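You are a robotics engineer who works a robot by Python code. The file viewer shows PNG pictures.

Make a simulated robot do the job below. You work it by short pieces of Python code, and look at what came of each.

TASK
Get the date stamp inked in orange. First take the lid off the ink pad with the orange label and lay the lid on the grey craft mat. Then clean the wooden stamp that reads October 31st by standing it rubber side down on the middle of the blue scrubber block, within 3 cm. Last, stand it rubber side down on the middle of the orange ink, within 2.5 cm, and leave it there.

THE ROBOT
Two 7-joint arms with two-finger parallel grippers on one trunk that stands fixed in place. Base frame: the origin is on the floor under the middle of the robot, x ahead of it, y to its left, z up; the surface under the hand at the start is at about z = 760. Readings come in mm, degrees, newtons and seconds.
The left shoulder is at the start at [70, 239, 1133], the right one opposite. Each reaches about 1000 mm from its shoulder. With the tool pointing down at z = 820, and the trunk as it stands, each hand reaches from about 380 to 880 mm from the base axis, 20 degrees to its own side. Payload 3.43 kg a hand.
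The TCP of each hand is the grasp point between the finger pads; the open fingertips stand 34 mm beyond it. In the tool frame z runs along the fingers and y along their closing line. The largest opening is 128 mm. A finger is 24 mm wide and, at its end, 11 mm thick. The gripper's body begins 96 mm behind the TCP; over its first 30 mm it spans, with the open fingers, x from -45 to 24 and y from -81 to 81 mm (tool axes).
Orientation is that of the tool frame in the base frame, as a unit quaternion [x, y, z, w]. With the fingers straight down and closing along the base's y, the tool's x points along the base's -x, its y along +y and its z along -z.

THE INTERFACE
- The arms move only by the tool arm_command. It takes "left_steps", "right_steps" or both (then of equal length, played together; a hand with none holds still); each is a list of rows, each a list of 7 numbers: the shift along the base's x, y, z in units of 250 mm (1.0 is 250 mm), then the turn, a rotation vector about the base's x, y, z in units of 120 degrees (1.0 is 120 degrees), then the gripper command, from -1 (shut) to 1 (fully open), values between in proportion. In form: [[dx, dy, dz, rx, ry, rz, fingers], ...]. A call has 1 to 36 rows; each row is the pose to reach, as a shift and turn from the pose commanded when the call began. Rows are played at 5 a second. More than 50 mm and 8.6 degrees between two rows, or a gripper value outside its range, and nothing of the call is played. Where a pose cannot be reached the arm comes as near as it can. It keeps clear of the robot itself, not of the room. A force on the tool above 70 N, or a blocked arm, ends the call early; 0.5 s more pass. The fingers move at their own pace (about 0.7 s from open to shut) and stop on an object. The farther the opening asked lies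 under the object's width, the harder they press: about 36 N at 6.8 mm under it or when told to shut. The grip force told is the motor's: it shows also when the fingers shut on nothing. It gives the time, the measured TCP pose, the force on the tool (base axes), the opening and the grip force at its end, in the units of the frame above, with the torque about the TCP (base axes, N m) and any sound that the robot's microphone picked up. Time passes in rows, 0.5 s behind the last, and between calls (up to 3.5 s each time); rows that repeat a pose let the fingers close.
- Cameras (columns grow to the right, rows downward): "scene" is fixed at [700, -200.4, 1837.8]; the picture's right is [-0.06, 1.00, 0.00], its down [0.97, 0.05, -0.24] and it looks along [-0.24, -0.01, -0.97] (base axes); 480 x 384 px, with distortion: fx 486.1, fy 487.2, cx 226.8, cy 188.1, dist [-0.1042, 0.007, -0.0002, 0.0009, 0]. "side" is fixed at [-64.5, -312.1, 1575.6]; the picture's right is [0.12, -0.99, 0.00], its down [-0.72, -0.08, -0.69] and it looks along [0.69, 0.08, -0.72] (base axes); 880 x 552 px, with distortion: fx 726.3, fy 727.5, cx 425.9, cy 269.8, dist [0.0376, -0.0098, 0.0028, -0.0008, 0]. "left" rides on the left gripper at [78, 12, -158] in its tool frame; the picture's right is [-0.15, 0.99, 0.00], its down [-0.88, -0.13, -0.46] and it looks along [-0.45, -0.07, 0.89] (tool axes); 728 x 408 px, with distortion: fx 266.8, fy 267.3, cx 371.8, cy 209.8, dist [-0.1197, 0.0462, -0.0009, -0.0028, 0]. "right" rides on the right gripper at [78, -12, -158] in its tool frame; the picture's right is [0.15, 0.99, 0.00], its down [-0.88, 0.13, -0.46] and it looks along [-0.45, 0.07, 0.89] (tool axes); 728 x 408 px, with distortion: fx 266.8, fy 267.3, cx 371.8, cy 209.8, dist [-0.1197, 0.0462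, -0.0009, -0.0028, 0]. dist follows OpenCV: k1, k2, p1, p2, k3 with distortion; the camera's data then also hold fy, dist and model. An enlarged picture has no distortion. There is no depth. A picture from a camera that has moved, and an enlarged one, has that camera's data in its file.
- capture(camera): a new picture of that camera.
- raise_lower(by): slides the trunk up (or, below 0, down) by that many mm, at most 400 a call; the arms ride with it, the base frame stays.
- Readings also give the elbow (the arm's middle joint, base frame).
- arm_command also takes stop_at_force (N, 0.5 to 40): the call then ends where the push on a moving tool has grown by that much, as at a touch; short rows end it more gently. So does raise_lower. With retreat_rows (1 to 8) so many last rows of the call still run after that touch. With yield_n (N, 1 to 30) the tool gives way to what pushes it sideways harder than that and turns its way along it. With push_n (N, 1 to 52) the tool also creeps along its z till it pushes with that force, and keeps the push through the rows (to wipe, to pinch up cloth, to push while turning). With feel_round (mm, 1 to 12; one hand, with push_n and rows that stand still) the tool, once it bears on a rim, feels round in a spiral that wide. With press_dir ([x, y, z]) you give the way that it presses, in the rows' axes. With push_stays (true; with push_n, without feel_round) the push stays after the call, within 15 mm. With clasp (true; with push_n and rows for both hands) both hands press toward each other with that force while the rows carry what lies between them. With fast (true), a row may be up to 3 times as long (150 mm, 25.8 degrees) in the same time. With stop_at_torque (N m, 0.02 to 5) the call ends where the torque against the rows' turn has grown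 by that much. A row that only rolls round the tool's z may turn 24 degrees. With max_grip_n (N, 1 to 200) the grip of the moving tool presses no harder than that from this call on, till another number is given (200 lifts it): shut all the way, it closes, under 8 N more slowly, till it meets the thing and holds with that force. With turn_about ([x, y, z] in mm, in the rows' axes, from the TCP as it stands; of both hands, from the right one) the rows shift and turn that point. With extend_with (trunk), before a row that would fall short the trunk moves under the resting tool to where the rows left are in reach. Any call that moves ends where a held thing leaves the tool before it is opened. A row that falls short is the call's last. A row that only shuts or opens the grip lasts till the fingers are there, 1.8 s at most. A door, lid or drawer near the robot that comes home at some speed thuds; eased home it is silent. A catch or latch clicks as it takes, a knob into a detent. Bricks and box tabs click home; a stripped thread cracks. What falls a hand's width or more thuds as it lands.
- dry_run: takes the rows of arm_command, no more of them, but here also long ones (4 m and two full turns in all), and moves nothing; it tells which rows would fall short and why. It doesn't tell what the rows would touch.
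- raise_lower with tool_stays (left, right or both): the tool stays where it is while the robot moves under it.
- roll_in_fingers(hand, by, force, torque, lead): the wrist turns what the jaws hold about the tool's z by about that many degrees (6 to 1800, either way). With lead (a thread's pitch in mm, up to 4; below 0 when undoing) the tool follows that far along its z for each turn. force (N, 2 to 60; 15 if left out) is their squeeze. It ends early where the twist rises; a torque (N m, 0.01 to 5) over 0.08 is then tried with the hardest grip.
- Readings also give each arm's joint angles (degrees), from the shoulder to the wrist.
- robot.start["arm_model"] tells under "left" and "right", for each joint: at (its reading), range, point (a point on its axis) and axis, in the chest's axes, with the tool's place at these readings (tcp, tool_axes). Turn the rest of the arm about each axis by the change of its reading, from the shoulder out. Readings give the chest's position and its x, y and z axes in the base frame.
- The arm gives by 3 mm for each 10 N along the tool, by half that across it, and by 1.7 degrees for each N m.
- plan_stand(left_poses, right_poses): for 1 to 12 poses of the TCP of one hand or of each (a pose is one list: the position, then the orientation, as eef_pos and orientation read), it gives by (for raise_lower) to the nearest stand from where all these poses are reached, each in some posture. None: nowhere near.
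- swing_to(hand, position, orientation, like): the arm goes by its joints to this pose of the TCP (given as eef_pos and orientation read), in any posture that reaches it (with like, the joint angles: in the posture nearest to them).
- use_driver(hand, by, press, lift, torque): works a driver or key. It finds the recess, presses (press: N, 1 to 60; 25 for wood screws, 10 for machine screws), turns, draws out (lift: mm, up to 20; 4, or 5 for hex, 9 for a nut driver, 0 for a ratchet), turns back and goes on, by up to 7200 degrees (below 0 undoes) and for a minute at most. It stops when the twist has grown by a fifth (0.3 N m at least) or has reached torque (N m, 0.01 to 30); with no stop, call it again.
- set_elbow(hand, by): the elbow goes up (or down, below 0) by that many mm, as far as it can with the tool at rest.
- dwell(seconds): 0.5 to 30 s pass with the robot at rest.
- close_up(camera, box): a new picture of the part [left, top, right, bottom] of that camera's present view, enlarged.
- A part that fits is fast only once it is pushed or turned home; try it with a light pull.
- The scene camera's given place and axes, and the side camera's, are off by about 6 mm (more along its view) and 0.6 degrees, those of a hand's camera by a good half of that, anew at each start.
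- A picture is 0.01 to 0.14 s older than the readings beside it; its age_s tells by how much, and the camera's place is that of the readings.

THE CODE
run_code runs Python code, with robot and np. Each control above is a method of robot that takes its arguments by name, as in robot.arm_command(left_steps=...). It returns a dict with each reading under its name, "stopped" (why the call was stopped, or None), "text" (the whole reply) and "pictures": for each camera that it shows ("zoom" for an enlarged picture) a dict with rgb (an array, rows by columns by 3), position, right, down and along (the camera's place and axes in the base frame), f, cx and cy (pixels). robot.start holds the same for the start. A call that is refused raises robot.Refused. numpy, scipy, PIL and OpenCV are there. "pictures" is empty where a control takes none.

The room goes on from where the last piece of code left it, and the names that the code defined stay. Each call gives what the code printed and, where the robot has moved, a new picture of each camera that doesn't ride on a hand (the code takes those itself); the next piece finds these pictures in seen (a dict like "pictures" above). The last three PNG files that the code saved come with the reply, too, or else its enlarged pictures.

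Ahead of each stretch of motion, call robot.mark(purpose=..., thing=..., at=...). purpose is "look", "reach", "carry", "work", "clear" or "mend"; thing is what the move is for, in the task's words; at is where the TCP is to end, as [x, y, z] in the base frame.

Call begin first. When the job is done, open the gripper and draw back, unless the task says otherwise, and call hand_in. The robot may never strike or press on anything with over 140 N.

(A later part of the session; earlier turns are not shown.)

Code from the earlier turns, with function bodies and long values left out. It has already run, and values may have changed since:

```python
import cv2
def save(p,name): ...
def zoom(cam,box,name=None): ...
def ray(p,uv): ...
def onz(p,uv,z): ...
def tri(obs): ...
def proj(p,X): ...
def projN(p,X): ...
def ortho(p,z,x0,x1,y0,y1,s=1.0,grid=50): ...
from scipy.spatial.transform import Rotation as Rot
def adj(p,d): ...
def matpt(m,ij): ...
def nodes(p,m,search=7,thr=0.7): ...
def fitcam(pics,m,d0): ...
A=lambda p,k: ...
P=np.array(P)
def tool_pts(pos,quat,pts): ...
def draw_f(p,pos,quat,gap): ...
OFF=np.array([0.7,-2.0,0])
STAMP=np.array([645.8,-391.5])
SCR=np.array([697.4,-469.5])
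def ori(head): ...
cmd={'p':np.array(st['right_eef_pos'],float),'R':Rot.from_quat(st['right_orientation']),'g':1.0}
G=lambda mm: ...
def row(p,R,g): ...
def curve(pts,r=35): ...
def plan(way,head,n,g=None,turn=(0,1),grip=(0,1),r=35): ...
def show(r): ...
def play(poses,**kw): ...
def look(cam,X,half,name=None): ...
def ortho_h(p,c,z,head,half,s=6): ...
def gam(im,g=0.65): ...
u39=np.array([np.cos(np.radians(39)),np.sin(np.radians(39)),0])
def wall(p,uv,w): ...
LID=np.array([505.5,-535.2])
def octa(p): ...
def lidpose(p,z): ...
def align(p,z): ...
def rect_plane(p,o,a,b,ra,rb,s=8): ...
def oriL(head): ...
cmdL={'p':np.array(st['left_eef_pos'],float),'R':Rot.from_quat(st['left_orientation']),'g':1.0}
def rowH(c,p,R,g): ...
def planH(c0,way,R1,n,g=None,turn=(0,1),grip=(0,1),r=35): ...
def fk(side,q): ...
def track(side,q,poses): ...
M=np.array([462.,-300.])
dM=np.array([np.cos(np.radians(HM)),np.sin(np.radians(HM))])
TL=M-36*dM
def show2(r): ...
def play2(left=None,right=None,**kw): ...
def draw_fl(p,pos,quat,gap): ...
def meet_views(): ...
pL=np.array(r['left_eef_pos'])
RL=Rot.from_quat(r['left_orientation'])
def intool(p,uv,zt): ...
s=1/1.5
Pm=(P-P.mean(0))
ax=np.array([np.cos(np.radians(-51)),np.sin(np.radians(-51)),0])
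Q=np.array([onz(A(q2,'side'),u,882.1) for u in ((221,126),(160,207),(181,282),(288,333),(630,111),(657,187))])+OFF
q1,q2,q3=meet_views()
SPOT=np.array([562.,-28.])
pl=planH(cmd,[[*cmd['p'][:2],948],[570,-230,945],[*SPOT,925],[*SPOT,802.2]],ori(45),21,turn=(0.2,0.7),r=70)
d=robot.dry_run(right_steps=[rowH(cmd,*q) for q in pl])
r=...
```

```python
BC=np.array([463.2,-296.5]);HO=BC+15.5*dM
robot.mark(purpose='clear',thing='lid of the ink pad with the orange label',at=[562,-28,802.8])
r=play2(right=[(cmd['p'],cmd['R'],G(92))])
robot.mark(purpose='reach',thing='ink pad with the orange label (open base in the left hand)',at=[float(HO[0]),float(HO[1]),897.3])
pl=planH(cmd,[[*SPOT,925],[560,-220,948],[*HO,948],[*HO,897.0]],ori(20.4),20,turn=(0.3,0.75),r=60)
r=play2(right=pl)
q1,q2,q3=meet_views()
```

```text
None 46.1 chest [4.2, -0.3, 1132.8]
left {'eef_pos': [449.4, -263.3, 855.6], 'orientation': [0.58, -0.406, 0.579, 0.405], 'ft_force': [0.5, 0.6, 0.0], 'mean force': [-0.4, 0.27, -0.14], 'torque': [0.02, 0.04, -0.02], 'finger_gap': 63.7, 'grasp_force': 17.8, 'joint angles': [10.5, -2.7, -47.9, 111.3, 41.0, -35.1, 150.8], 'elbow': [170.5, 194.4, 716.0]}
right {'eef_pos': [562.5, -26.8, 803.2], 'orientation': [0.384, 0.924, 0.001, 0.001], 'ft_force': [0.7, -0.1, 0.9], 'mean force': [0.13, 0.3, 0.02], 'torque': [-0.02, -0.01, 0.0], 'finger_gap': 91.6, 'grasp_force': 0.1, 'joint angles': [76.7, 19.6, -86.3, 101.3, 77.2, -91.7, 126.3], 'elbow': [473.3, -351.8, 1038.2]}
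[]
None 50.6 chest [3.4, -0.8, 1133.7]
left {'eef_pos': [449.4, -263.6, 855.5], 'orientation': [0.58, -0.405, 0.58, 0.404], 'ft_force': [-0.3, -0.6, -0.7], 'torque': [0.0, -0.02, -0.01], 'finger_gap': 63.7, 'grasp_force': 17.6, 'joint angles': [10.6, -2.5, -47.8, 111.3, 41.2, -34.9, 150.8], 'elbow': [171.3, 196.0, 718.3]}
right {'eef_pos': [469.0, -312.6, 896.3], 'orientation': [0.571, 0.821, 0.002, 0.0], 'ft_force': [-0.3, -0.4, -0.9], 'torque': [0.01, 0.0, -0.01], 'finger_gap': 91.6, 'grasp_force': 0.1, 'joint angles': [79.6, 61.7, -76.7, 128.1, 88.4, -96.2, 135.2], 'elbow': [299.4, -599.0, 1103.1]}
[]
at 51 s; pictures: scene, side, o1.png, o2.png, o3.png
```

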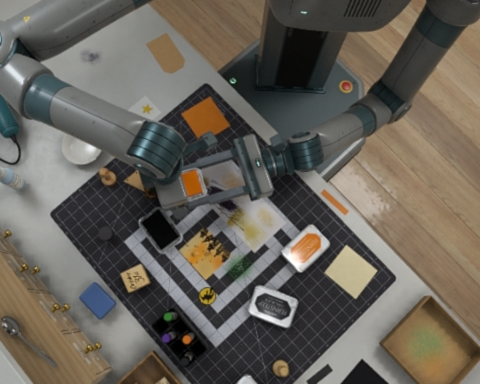

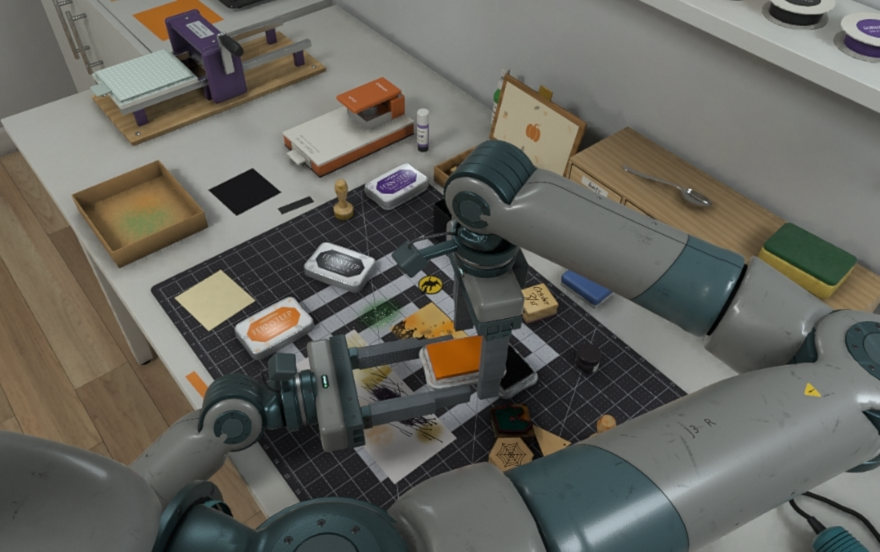

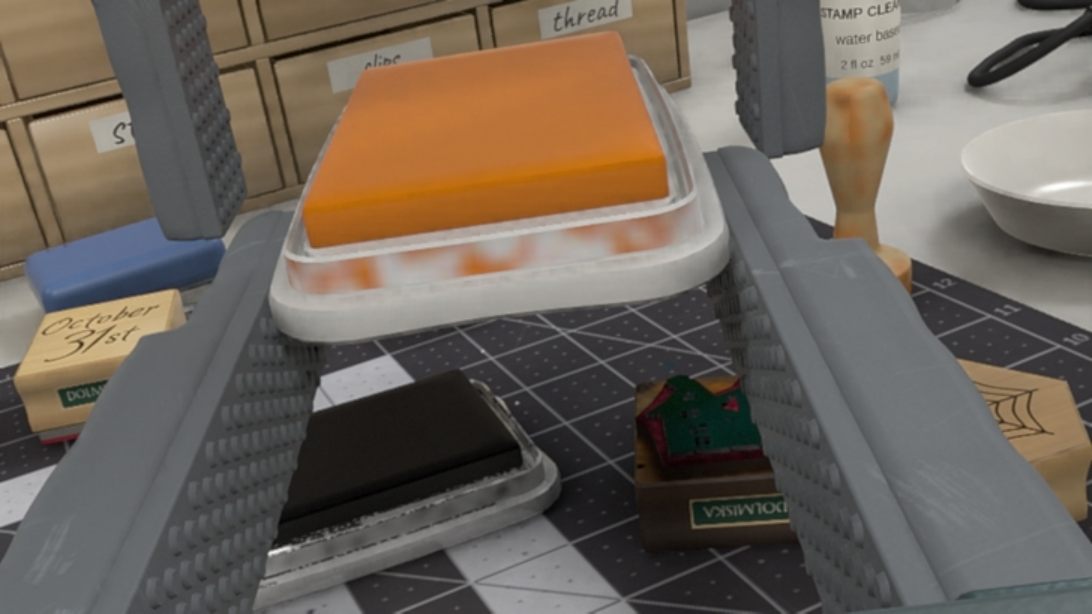

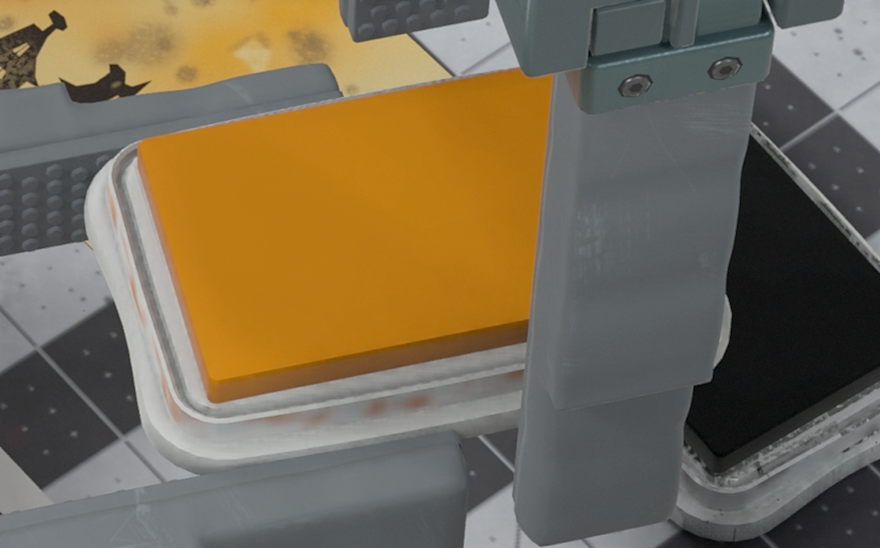

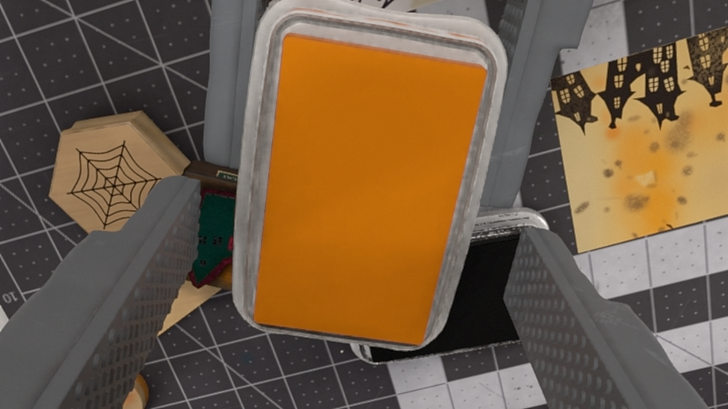

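```python
r=play2(right=[(cmd['p']+np.r_[-2.0*dM,0.6],cmd['R'],G(76)),(cmd['p']+np.r_[-2.0*dM,0.6],cmd['R'],G(59))])
q1,q2,q3=meet_views();o_base=octa(zoom('right',[270,90,480,270]));print(o_base)
pL=np.array(r['left_eef_pos']);RL=Rot.from_quat(r['left_orientation']);print(RL.inv().apply(np.array(r['right_eef_pos'])-pL))
```

```text
None 51.6 chest [3.4, -0.8, 1133.7]
left {'eef_pos': [449.7, -262.0, 856.8], 'orientation': [0.579, -0.406, 0.579, 0.405], 'ft_force': [0.7, 3.1, 0.2], 'torque': [-0.03, 0.1, -0.04], 'finger_gap': 63.7, 'grasp_force': 17.4, 'joint angles': [10.6, -2.4, -47.8, 111.3, 41.4, -34.8, 150.8], 'elbow': [171.9, 198.8, 716.8]}
right {'eef_pos': [467.5, -310.4, 895.4], 'orientation': [0.57, 0.821, -0.002, -0.002], 'ft_force': [-1.3, -2.5, -0.9], 'torque': [-0.11, -0.08, 0.15], 'finger_gap': 63.3, 'grasp_force': 21.0, 'joint angles': [79.6, 61.4, -76.7, 128.2, 88.6, -96.5, 135.7], 'elbow': [301.4, -601.1, 1098.2]}
[]
(368.2, 182.9, 193.1)
[38.6 -0.2 51.5]
at 52 s; pictures: scene, side, o1.png, o2.png, o3.png
```

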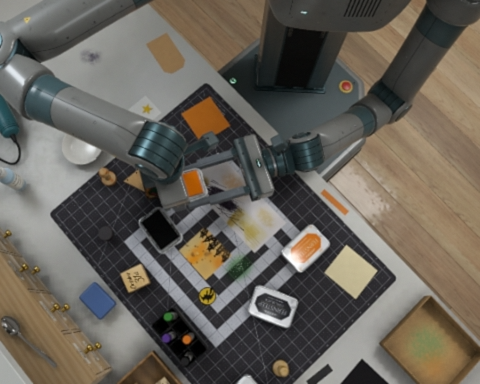

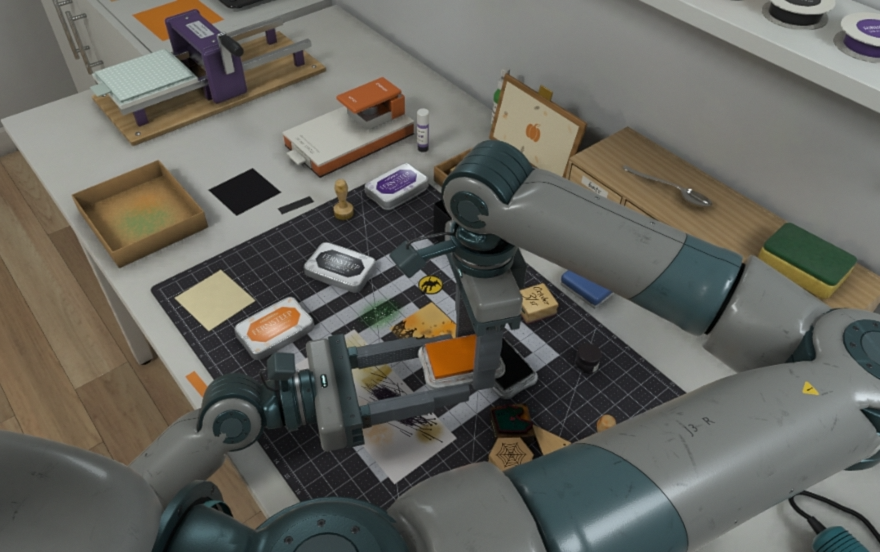

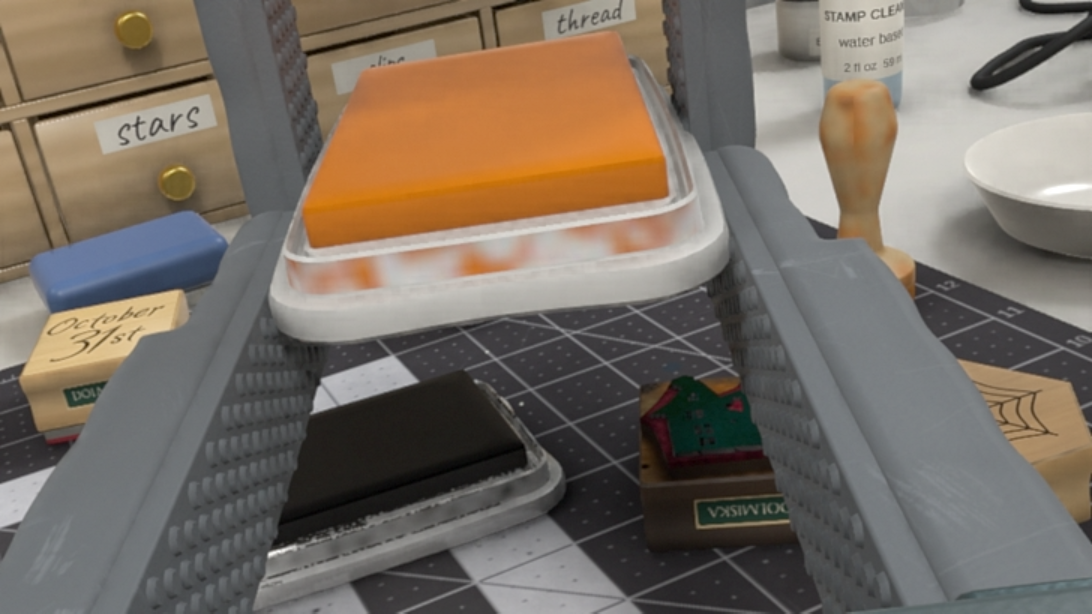

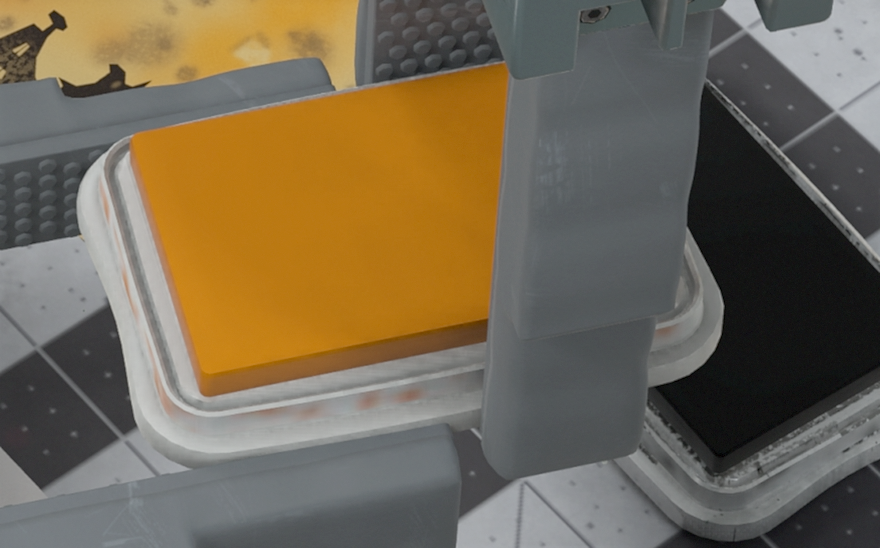

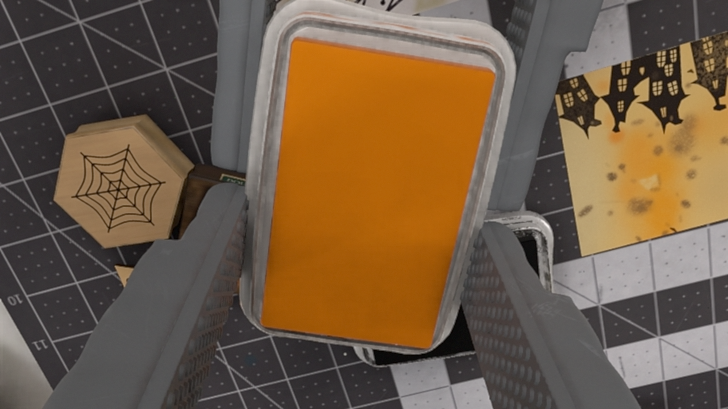

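```python
v51=np.array([np.cos(np.radians(-51)),np.sin(np.radians(-51))]);HOME=np.array([505.1,-535.5])+(15.5-4)*v51
n=20
plR=planH(cmd,[[*(cmd['p'][:2]+60*dM),900],[*HOME,890],[*HOME,796.0]],ori(39),n,turn=(0.25,0.7),r=45)
cL=dict(cmdL,g=G(100));back=[*(cmdL['p'][:2]-110*dM),885]
plL=planH(cL,[back],cmdL['R'],10);plL+=[plL[-1]]*(n-10)
d=robot.dry_run(left_steps=[rowH(cmdL,*q) for q in plL],right_steps=[rowH(cmd,*q) for q in plR]);print(d['text'])
if d['text'].startswith('every row'):
    robot.mark(purpose='clear',thing='ink pad with the orange label (left hand lets go of the base)',at=[float(x) for x in cmdL['p']])
    r=play2(left=[(cmdL['p'],cmdL['R'],G(100))])
    o=octa(zoom('right',[270,90,480,270]));print(o_base,o)
    if np.abs(np.subtract(o,o_base)).max()<4 and r['right_grasp_force']>12:
        robot.mark(purpose='carry',thing='ink pad with the orange label (open, back to its place)',at=[float(HOME[0]),float(HOME[1]),796.3])
        r=play2(left=plL,right=plR)
        print(octa(zoom('right',[270,90,480,270],'o2.png')))
w1=look('side',[*LID,770],60,'o1.png');w3=look('left',[*LID,770],50,'o3.png')
```

```text
every row is in reach
None 52.1 chest [3.4, -0.8, 1133.7]
left {'eef_pos': [449.2, -263.9, 856.7], 'orientation': [0.579, -0.405, 0.579, 0.406], 'ft_force': [0.9, 0.4, -0.3], 'mean force': [0.83, 1.06, 0.04], 'torque': [0.02, 0.02, -0.02], 'finger_gap': 99.5, 'grasp_force': 0.1, 'joint angles': [10.5, -2.6, -47.8, 111.3, 41.2, -34.9, 150.8], 'elbow': [171.2, 194.3, 716.1]}
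right {'eef_pos': [468.1, -309.0, 896.1], 'orientation': [0.573, 0.819, -0.001, -0.002], 'ft_force': [-0.5, 0.6, 0.2], 'mean force': [-1.2, -0.51, 0.16], 'torque': [-0.02, -0.03, 0.0], 'finger_gap': 63.3, 'grasp_force': 22.0, 'joint angles': [79.6, 61.4, -76.7, 128.1, 88.7, -96.4, 136.1], 'elbow': [301.5, -599.2, 1097.4]}
[]
(368.2, 182.9, 193.1) (368.1, 182.9, 193.1)
None 56.4 chest [2.9, -1.1, 1133.7]
left {'eef_pos': [412.8, -161.0, 887.0], 'orientation': [0.58, -0.404, 0.579, 0.405], 'ft_force': [0.8, 0.4, -0.3], 'torque': [-0.05, 0.03, 0.0], 'finger_gap': 99.5, 'grasp_force': 0.1, 'joint angles': [4.3, 6.3, -40.4, 128.8, 45.4, -43.4, 152.4], 'elbow': [128.0, 265.4, 708.2]}
right {'eef_pos': [510.4, -544.5, 797.0], 'orientation': [0.433, 0.901, -0.002, 0.002], 'ft_force': [-0.5, -0.1, 0.5], 'torque': [-0.01, -0.01, 0.01], 'finger_gap': 63.3, 'grasp_force': 21.3, 'joint angles': [68.1, 76.7, -78.6, 101.0, 82.8, -81.3, 75.8], 'elbow': [192.7, -649.8, 1091.1]}
[]
(368.2, 183.1, 193.2)
at 56 s; pictures: scene, side, o2.png, o1.png, o3.png
```

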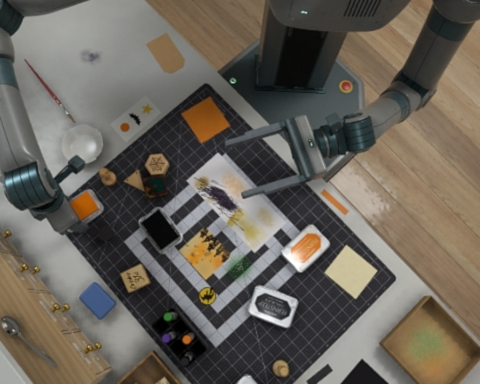

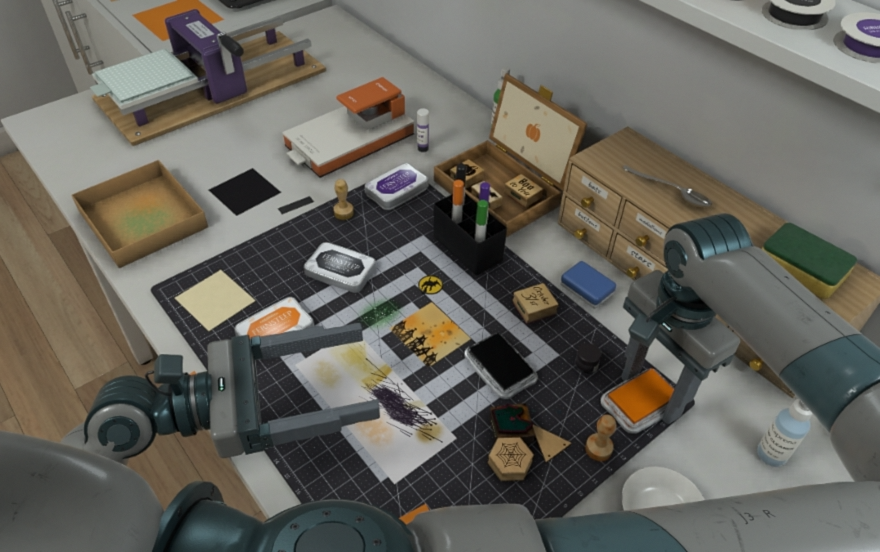

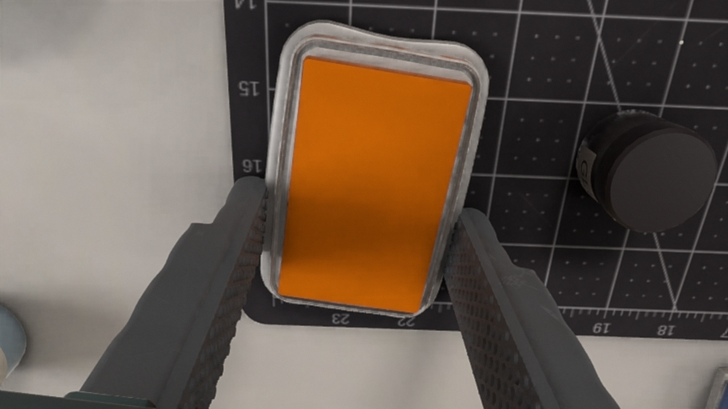

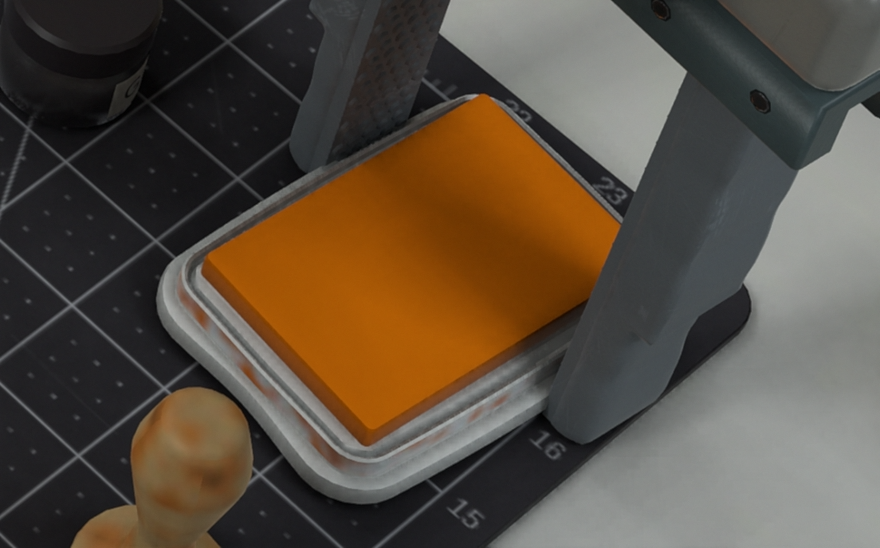

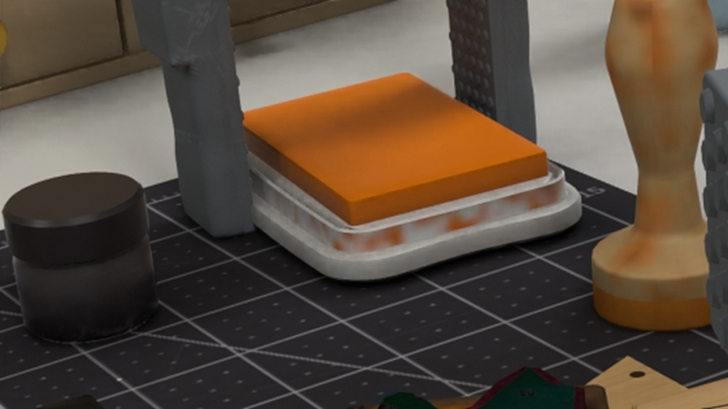

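```python
robot.mark(purpose='clear',thing='ink pad with the orange label',at=[float(HOME[0]),float(HOME[1]),796.3])
r=play2(right=[(cmd['p']-[0,0,0.6],cmd['R'],G(80))])
robot.mark(purpose='reach',thing='wooden stamp that reads October 31st',at=[645.8,-391.5,804])
r=play2(right=planH(cmd,[[*HOME,856],[*STAMP,856],[*STAMP,803.5]],ori(28.3),14,turn=(0.25,0.7),r=30))
w1=look('side',[*LID,770],60,'o1.png');w2=zoom('right',[270,90,480,270],'o2.png');w3=look('side',[*STAMP,790],60,'o3.png')
```

```text
None 57.0 chest [2.4, -1.7, 1132.8]
left {'eef_pos': [412.6, -161.0, 887.0], 'orientation': [0.58, -0.405, 0.579, 0.406], 'ft_force': [0.0, -0.5, -0.5], 'torque': [0.02, 0.01, -0.01], 'finger_gap': 99.5, 'grasp_force': 0.1, 'joint angles': [4.3, 6.3, -40.4, 128.8, 45.4, -43.4, 152.4], 'elbow': [128.0, 265.4, 708.2]}
right {'eef_pos': [510.8, -544.4, 796.9], 'orientation': [0.433, 0.901, -0.001, 0.001], 'ft_force': [-0.2, -1.3, 4.1], 'torque': [0.06, -0.08, -0.01], 'finger_gap': 79.3, 'grasp_force': 0.1, 'joint angles': [68.1, 76.6, -78.5, 100.8, 82.9, -81.2, 75.7], 'elbow': [192.7, -649.8, 1091.1]}
[]
None 60.8 chest [3.8, -2.6, 1132.4]
left {'eef_pos': [412.9, -161.0, 886.9], 'orientation': [0.581, -0.404, 0.579, 0.405], 'ft_force': [0.0, -0.1, -0.2], 'torque': [0.0, -0.02, -0.03], 'finger_gap': 99.5, 'grasp_force': 0.0, 'joint angles': [4.2, 6.3, -40.5, 128.8, 45.3, -43.4, 152.3], 'elbow': [127.4, 267.4, 709.3]}
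right {'eef_pos': [645.4, -390.1, 806.1], 'orientation': [0.513, 0.859, 0.001, 0.0], 'ft_force': [-0.7, -0.6, 0.0], 'torque': [0.01, 0.0, 0.03], 'finger_gap': 79.5, 'grasp_force': 0.0, 'joint angles': [74.6, 52.0, -79.6, 88.0, 80.5, -87.7, 97.0], 'elbow': [350.1, -556.7, 1063.5]}
[]
at 61 s; pictures: scene, side, o1.png, o2.png, o3.png
```

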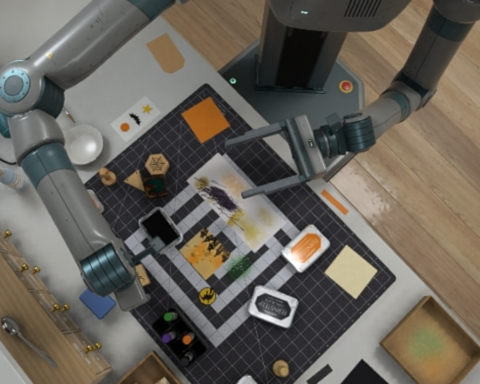

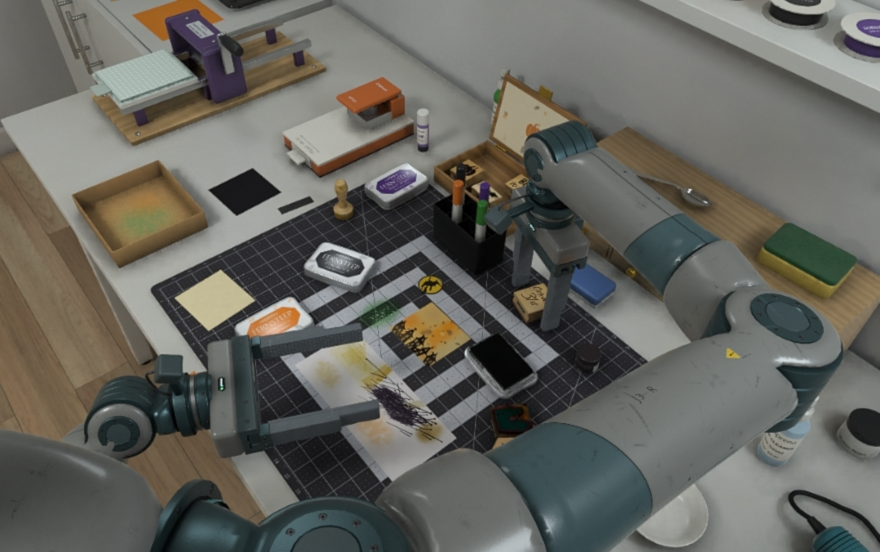

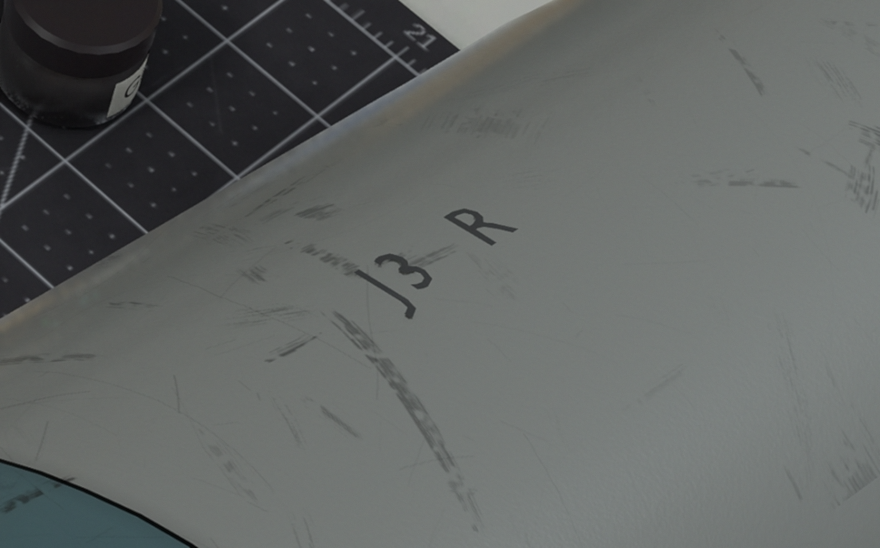

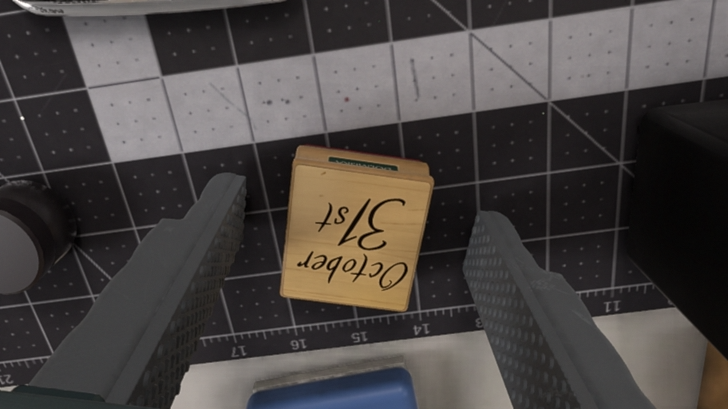

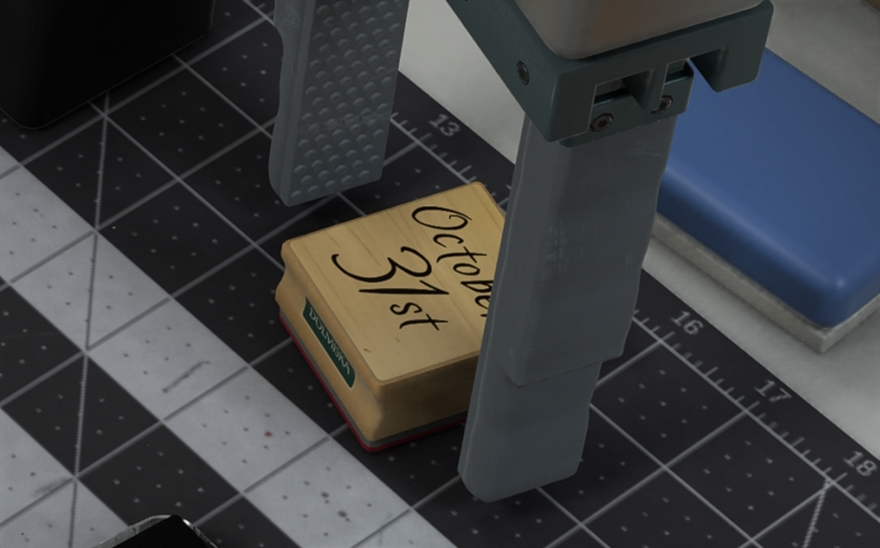

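```python
r=play2(right=[(cmd['p'],cmd['R'],G(36.5))])
zg=r['right_eef_pos'][2];gp=np.array(r['right_eef_pos'][:2])
if 40<r['right_finger_gap']<47 and r['right_grasp_force']>12:
    robot.mark(purpose='carry',thing='wooden stamp that reads October 31st (onto the blue scrubber block)',at=[697.4,-469.5,float(zg+18)])
    r=play2(right=planH(cmd,[[*STAMP,zg+48],[*SCR,zg+48],[*SCR,zg+20]],ori(45),11,turn=(0.2,0.8),r=25))
    if not r['stopped'] and r['right_ft_force'][2]<2:
        r=play2(right=[(cmd['p']-[0,0,0.8*k],cmd['R'],cmd['g']) for k in range(1,10)],stop_at_force=2.5)
w1=look('side',[*SCR,790],55,'o1.png');w2=zoom('right',[270,90,480,270],'o2.png');w3=look('left',[*SCR,790],45,'o3.png')
```

```text
None 61.4 chest [3.9, -2.6, 1132.4]
left {'eef_pos': [412.9, -161.0, 886.9], 'orientation': [0.581, -0.404, 0.579, 0.405], 'ft_force': [0.2, -0.9, 0.3], 'mean force': [0.39, -0.02, 0.18], 'torque': [0.03, 0.0, 0.01], 'finger_gap': 99.5, 'grasp_force': 0.1, 'joint angles': [4.2, 6.3, -40.5, 128.8, 45.3, -43.4, 152.3], 'elbow': [127.4, 267.4, 709.3]}
right {'eef_pos': [645.2, -389.9, 806.4], 'orientation': [0.513, 0.859, 0.001, 0.0], 'ft_force': [-0.5, 0.0, 0.2], 'mean force': [-0.06, -0.15, -0.03], 'torque': [0.01, -0.02, 0.0], 'finger_gap': 44.1, 'grasp_force': 27.2, 'joint angles': [74.6, 52.0, -79.5, 88.0, 80.6, -87.7, 96.9], 'elbow': [350.1, -556.7, 1063.5]}
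[]
None 63.9 chest [3.3, -2.6, 1132.5]
left {'eef_pos': [412.7, -161.1, 887.1], 'orientation': [0.58, -0.405, 0.579, 0.405], 'ft_force': [0.3, 0.3, 0.7], 'torque': [0.01, 0.01, 0.02], 'finger_gap': 99.5, 'grasp_force': 0.1, 'joint angles': [4.2, 6.2, -40.4, 129.0, 45.2, -43.6, 152.5], 'elbow': [128.0, 263.3, 707.2]}
right {'eef_pos': [698.2, -468.8, 826.6], 'orientation': [0.382, 0.924, 0.0, -0.001], 'ft_force': [0.5, 0.5, 0.4], 'torque': [-0.02, 0.02, 0.01], 'finger_gap': 43.7, 'grasp_force': 35.2, 'joint angles': [78.4, 49.8, -79.5, 69.4, 82.3, -88.7, 64.0], 'elbow': [368.6, -544.1, 1076.6]}
[]
stopped in row 3 (right hand): the force on the tool changed by as much as was asked; the commanded pose now lies on the row's line, as far along as the tool got 65.0 chest [3.2, -2.4, 1132.4]
left {'eef_pos': [412.9, -161.0, 886.8], 'orientation': [0.58, -0.406, 0.579, 0.406], 'ft_force': [0.9, 0.2, 0.1], 'torque': [0.03, 0.0, -0.01], 'finger_gap': 99.5, 'grasp_force': 0.1, 'joint angles': [4.3, 6.2, -40.4, 129.0, 45.2, -43.6, 152.5], 'elbow': [125.6, 262.8, 709.1]}
right {'eef_pos': [698.2, -468.6, 826.5], 'orientation': [0.382, 0.924, 0.0, -0.001], 'ft_force': [0.2, -1.1, 2.7], 'torque': [0.0, 0.06, 0.02], 'finger_gap': 43.7, 'grasp_force': 35.2, 'joint angles': [78.3, 49.8, -79.4, 69.3, 82.2, -88.7, 64.0], 'elbow': [368.6, -544.1, 1076.6]}
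["stopped in row 3 (right hand): the force on the tool changed by as much as was asked; the commanded pose now lies on the row's line, as far along as the tool got"]
at 65 s; pictures: scene, side, o1.png, o2.png, o3.png
```

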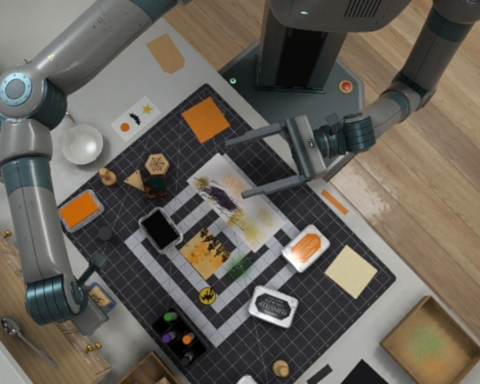

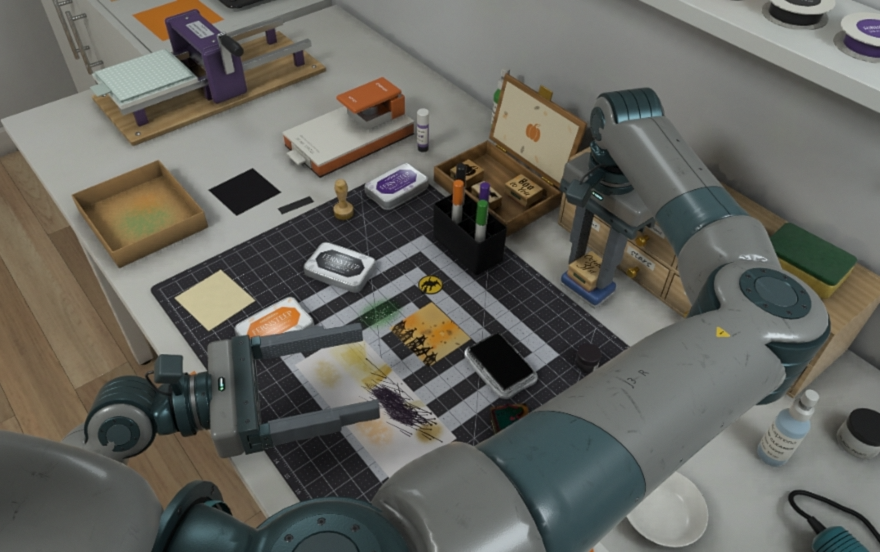

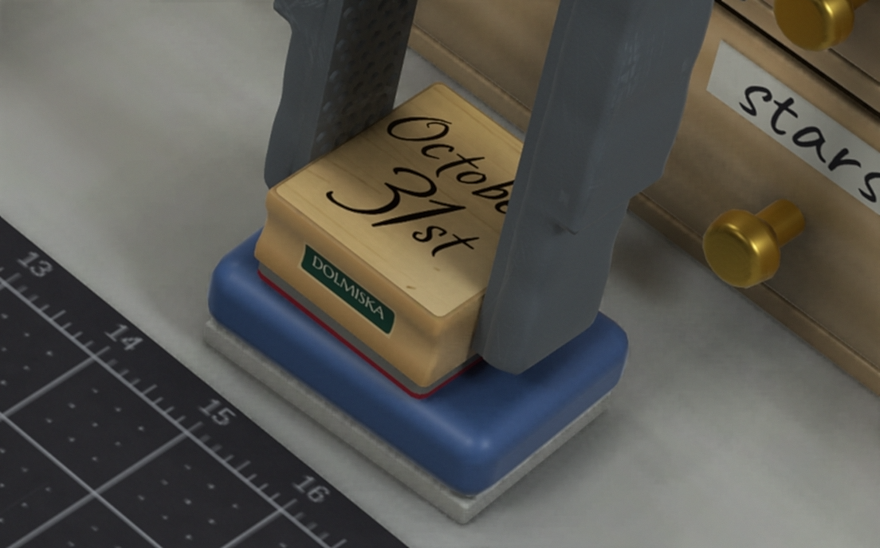

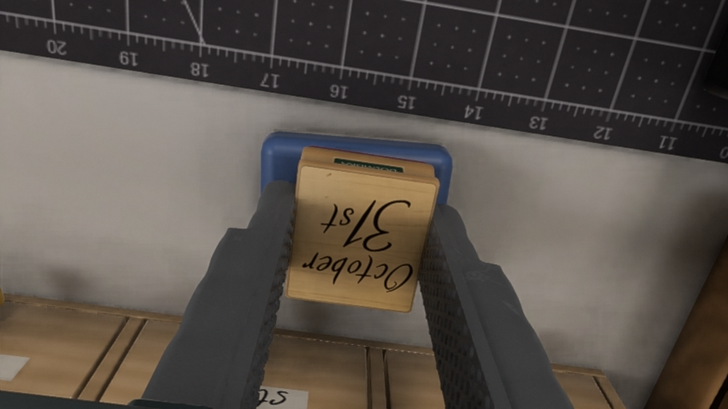

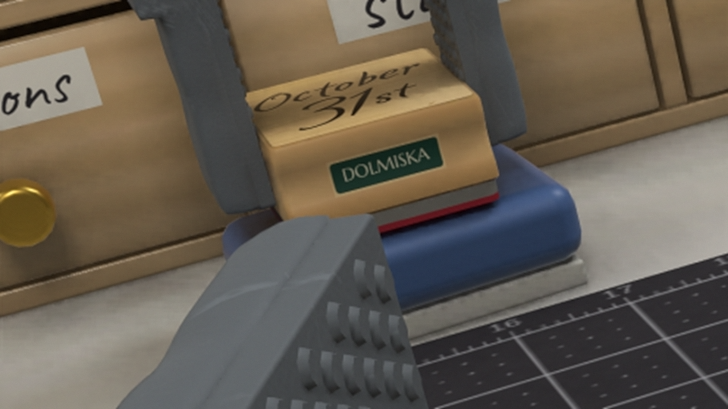

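```python
robot.mark(purpose='work',thing='wooden stamp that reads October 31st (stand it on the blue scrubber block to clean it)',at=[698.2,-468.6,826.5])
r=play2(right=[(cmd['p'],cmd['R'],G(90))])
r=robot.dwell(seconds=2.0)
w1=look('side',[*SCR,790],55,'o1.png');w2=look('scene',[*LID,777],65,'o2.png')
def ink_rect(p,z):
    hsv=cv2.cvtColor(np.ascontiguousarray(p['rgb']).astype(np.uint8),cv2.COLOR_RGB2HSV);m=((hsv[...,0]>5)&(hsv[...,0]<22)&(hsv[...,1]>190)&(hsv[...,2]>70)).astype(np.uint8)
    c=max(cv2.findContours(m,cv2.RETR_EXTERNAL,cv2.CHAIN_APPROX_SIMPLE)[0],key=cv2.contourArea)[:,0]
    return cv2.minAreaRect(np.array([(onz(p,u,z)+OFF)[:2] for u in c],np.float32))
ink=ink_rect(A(w2,'scene'),776);print(ink)
```

```text
None 66.0 chest [3.3, -2.4, 1132.4]
left {'eef_pos': [412.8, -161.0, 887.0], 'orientation': [0.58, -0.405, 0.579, 0.405], 'ft_force': [0.6, -0.2, -0.3], 'mean force': [-0.15, 0.35, 0.0], 'torque': [0.01, -0.02, 0.0], 'finger_gap': 99.5, 'grasp_force': 0.1, 'joint angles': [4.3, 6.2, -40.4, 129.0, 45.2, -43.6, 152.5], 'elbow': [125.6, 262.8, 709.1]}
right {'eef_pos': [698.0, -468.4, 826.5], 'orientation': [0.382, 0.924, 0.001, -0.002], 'ft_force': [-0.5, -0.2, 1.4], 'mean force': [0.12, -0.12, 1.0], 'torque': [-0.03, 0.0, 0.0], 'finger_gap': 89.9, 'grasp_force': 0.0, 'joint angles': [78.3, 49.7, -79.4, 69.2, 82.3, -88.9, 63.9], 'elbow': [364.8, -547.6, 1075.5]}
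[]
((501.8179626464844, -532.1591796875), (49.75857162475586, 77.15877532958984), 38.38937759399414)
at 68 s; pictures: scene, side, o1.png, o2.png
```

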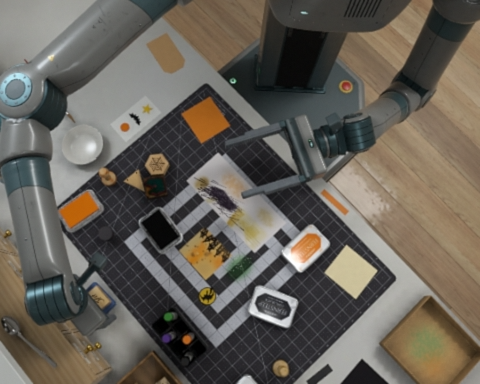

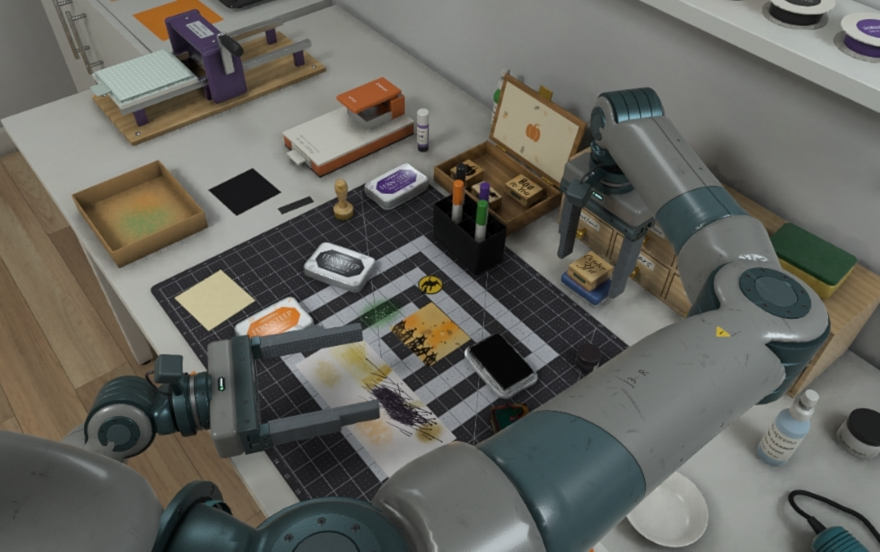

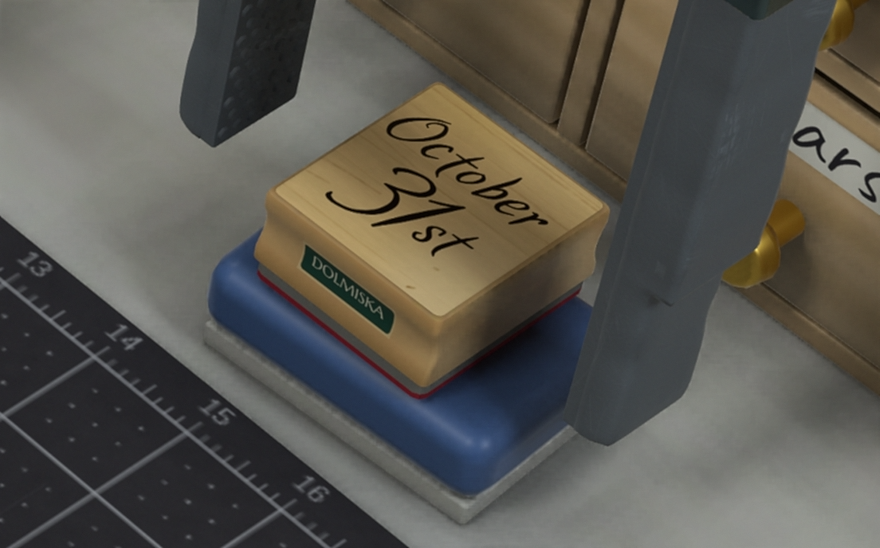

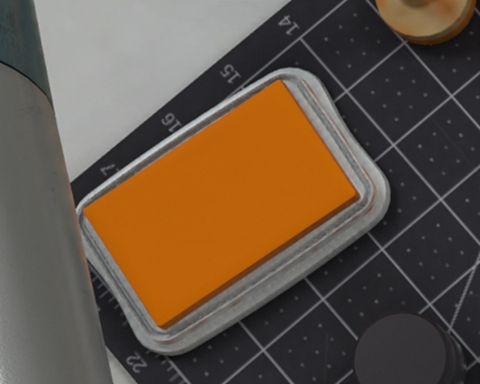

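```python
INK=np.array(ink[0])
robot.mark(purpose='reach',thing='wooden stamp that reads October 31st',at=[698.2,-468.6,826.5])
r=play2(right=[(cmd['p'],cmd['R'],G(36.5))])
zg=r['right_eef_pos'][2]
if 40<r['right_finger_gap']<47 and r['right_grasp_force']>12:
    robot.mark(purpose='carry',thing='wooden stamp that reads October 31st (onto the orange ink)',at=[float(INK[0]),float(INK[1]),float(zg-4.9)])
    r=play2(right=planH(cmd,[[*cmd['p'][:2],zg+36],[*INK,zg+36],[*INK,zg-4.0]],ori(38.5),14,turn=(0.2,0.8),r=28))
    if not r['stopped'] and r['right_ft_force'][2]<2:
        r=play2(right=[(cmd['p']-[0,0,0.8*k],cmd['R'],cmd['g']) for k in range(1,9)],stop_at_force=2.5)
w1=look('side',[*INK,785],60,'o1.png');w2=zoom('right',[270,90,480,270],'o2.png');w3=look('left',[*INK,785],45,'o3.png')
```

```text
None 69.0 chest [3.3, -2.4, 1132.5]
left {'eef_pos': [412.9, -161.0, 886.9], 'orientation': [0.58, -0.405, 0.58, 0.405], 'ft_force': [0.6, 1.2, -0.6], 'mean force': [0.25, 0.26, 0.26], 'torque': [-0.05, 0.01, 0.0], 'finger_gap': 99.5, 'grasp_force': 0.2, 'joint angles': [4.3, 6.2, -40.4, 129.0, 45.2, -43.6, 152.5], 'elbow': [125.6, 262.8, 709.1]}
right {'eef_pos': [698.0, -468.4, 826.3], 'orientation': [0.382, 0.924, 0.001, -0.002], 'ft_force': [0.9, -0.7, 0.1], 'mean force': [-0.2, -0.32, 0.5], 'torque': [-0.03, -0.03, -0.01], 'finger_gap': 44.1, 'grasp_force': 36.4, 'joint angles': [78.3, 49.7, -79.4, 69.1, 82.4, -88.9, 63.8], 'elbow': [365.2, -544.7, 1079.2]}
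[]
None 72.4 chest [3.1, -2.6, 1131.5]
left {'eef_pos': [412.8, -161.0, 887.0], 'orientation': [0.58, -0.405, 0.579, 0.406], 'ft_force': [0.0, 0.3, 0.1], 'torque': [-0.01, -0.03, 0.0], 'finger_gap': 99.5, 'grasp_force': 0.1, 'joint angles': [4.3, 6.3, -40.4, 128.9, 45.3, -43.6, 152.5], 'elbow': [125.6, 262.8, 709.1]}
right {'eef_pos': [499.0, -531.7, 822.5], 'orientation': [0.435, 0.901, 0.0, 0.001], 'ft_force': [0.5, 0.5, 0.0], 'torque': [-0.01, 0.02, 0.0], 'finger_gap': 44.1, 'grasp_force': 35.5, 'joint angles': [70.6, 78.2, -78.2, 105.2, 84.2, -83.9, 78.5], 'elbow': [183.0, -652.5, 1097.7]}
[]
stopped in row 4 (right hand): the force on the tool changed by as much as was asked; the commanded pose now lies on the row's line, as far along as the tool got 73.7 chest [3.0, -2.5, 1131.5]
left {'eef_pos': [412.9, -161.0, 886.8], 'orientation': [0.582, -0.403, 0.58, 0.404], 'ft_force': [0.0, 0.9, 0.0], 'torque': [0.02, 0.0, 0.0], 'finger_gap': 99.5, 'grasp_force': 0.0, 'joint angles': [4.3, 6.3, -40.4, 128.9, 45.4, -43.6, 152.5], 'elbow': [125.6, 262.8, 709.1]}
right {'eef_pos': [499.0, -531.5, 822.5], 'orientation': [0.435, 0.901, 0.0, 0.001], 'ft_force': [0.8, -1.1, 1.4], 'torque': [-0.02, 0.06, -0.01], 'finger_gap': 44.1, 'grasp_force': 35.1, 'joint angles': [70.6, 78.2, -78.1, 105.2, 84.2, -84.0, 78.5], 'elbow': [184.5, -651.7, 1101.2]}
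["stopped in row 4 (right hand): the force on the tool changed by as much as was asked; the commanded pose now lies on the row's line, as far along as the tool got"]
at 74 s; pictures: scene, side, o1.png, o2.png, o3.png
```

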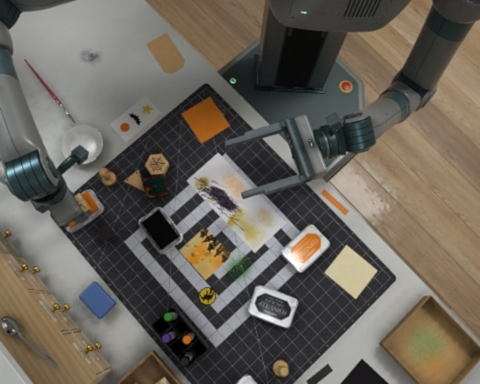

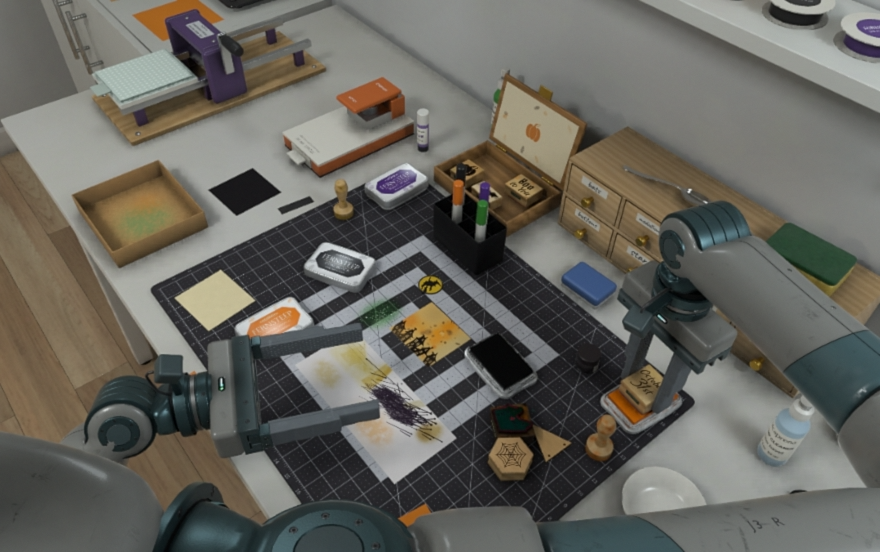

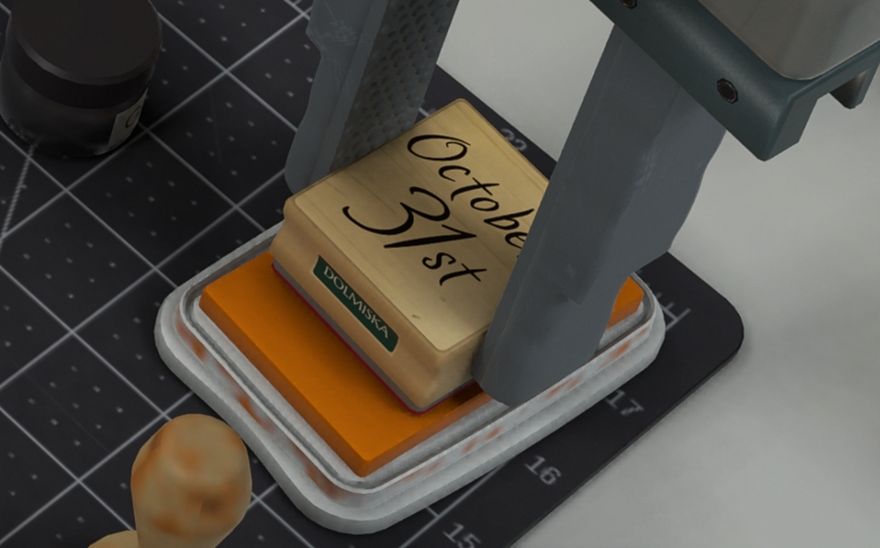

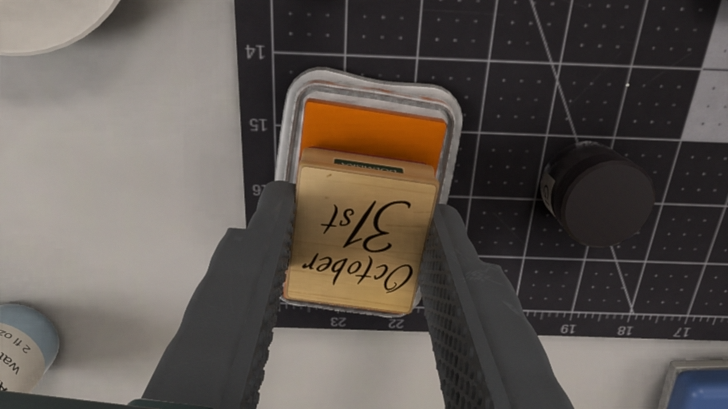

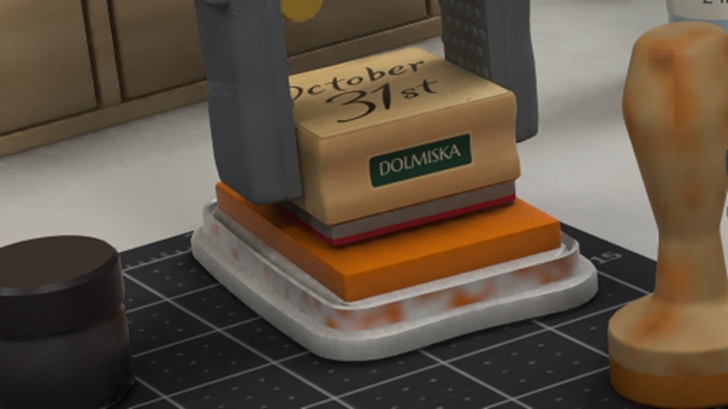

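```python
robot.mark(purpose='clear',thing='wooden stamp that reads October 31st',at=[float(cmd['p'][0]),float(cmd['p'][1]),965])
c0=dict(cmd,g=G(80))
r=play2(right=[(cmd['p'],cmd['R'],G(80))]+planH(c0,[[*cmd['p'][:2],965]],cmd['R'],9,g=1.0,grip=(0.2,0.8)))
w1=look('side',[*INK,785],60,'o1.png');w2=look('scene',[*INK,785],65,'o2.png');w3=look('scene',[*SPOT,770],110,'o3.png')
```

```text
None 76.4 chest [3.1, -2.6, 1131.5]
left {'eef_pos': [412.8, -161.0, 886.9], 'orientation': [0.581, -0.404, 0.58, 0.404], 'ft_force': [0.6, -0.2, 0.2], 'torque': [-0.01, 0.02, -0.01], 'finger_gap': 99.5, 'grasp_force': 0.0, 'joint angles': [4.3, 6.3, -40.4, 128.9, 45.3, -43.6, 152.5], 'elbow': [125.6, 262.8, 709.1]}
right {'eef_pos': [501.3, -533.6, 965.0], 'orientation': [0.435, 0.901, -0.001, 0.002], 'ft_force': [0.7, 0.1, -0.2], 'torque': [0.02, 0.0, -0.02], 'finger_gap': 125.8, 'grasp_force': 0.1, 'joint angles': [81.5, 77.6, -68.5, 104.9, 91.4, -103.2, 78.7], 'elbow': [193.2, -650.4, 1125.0]}
[]
at 76 s; pictures: scene, side, o1.png, o2.png, o3.png
```

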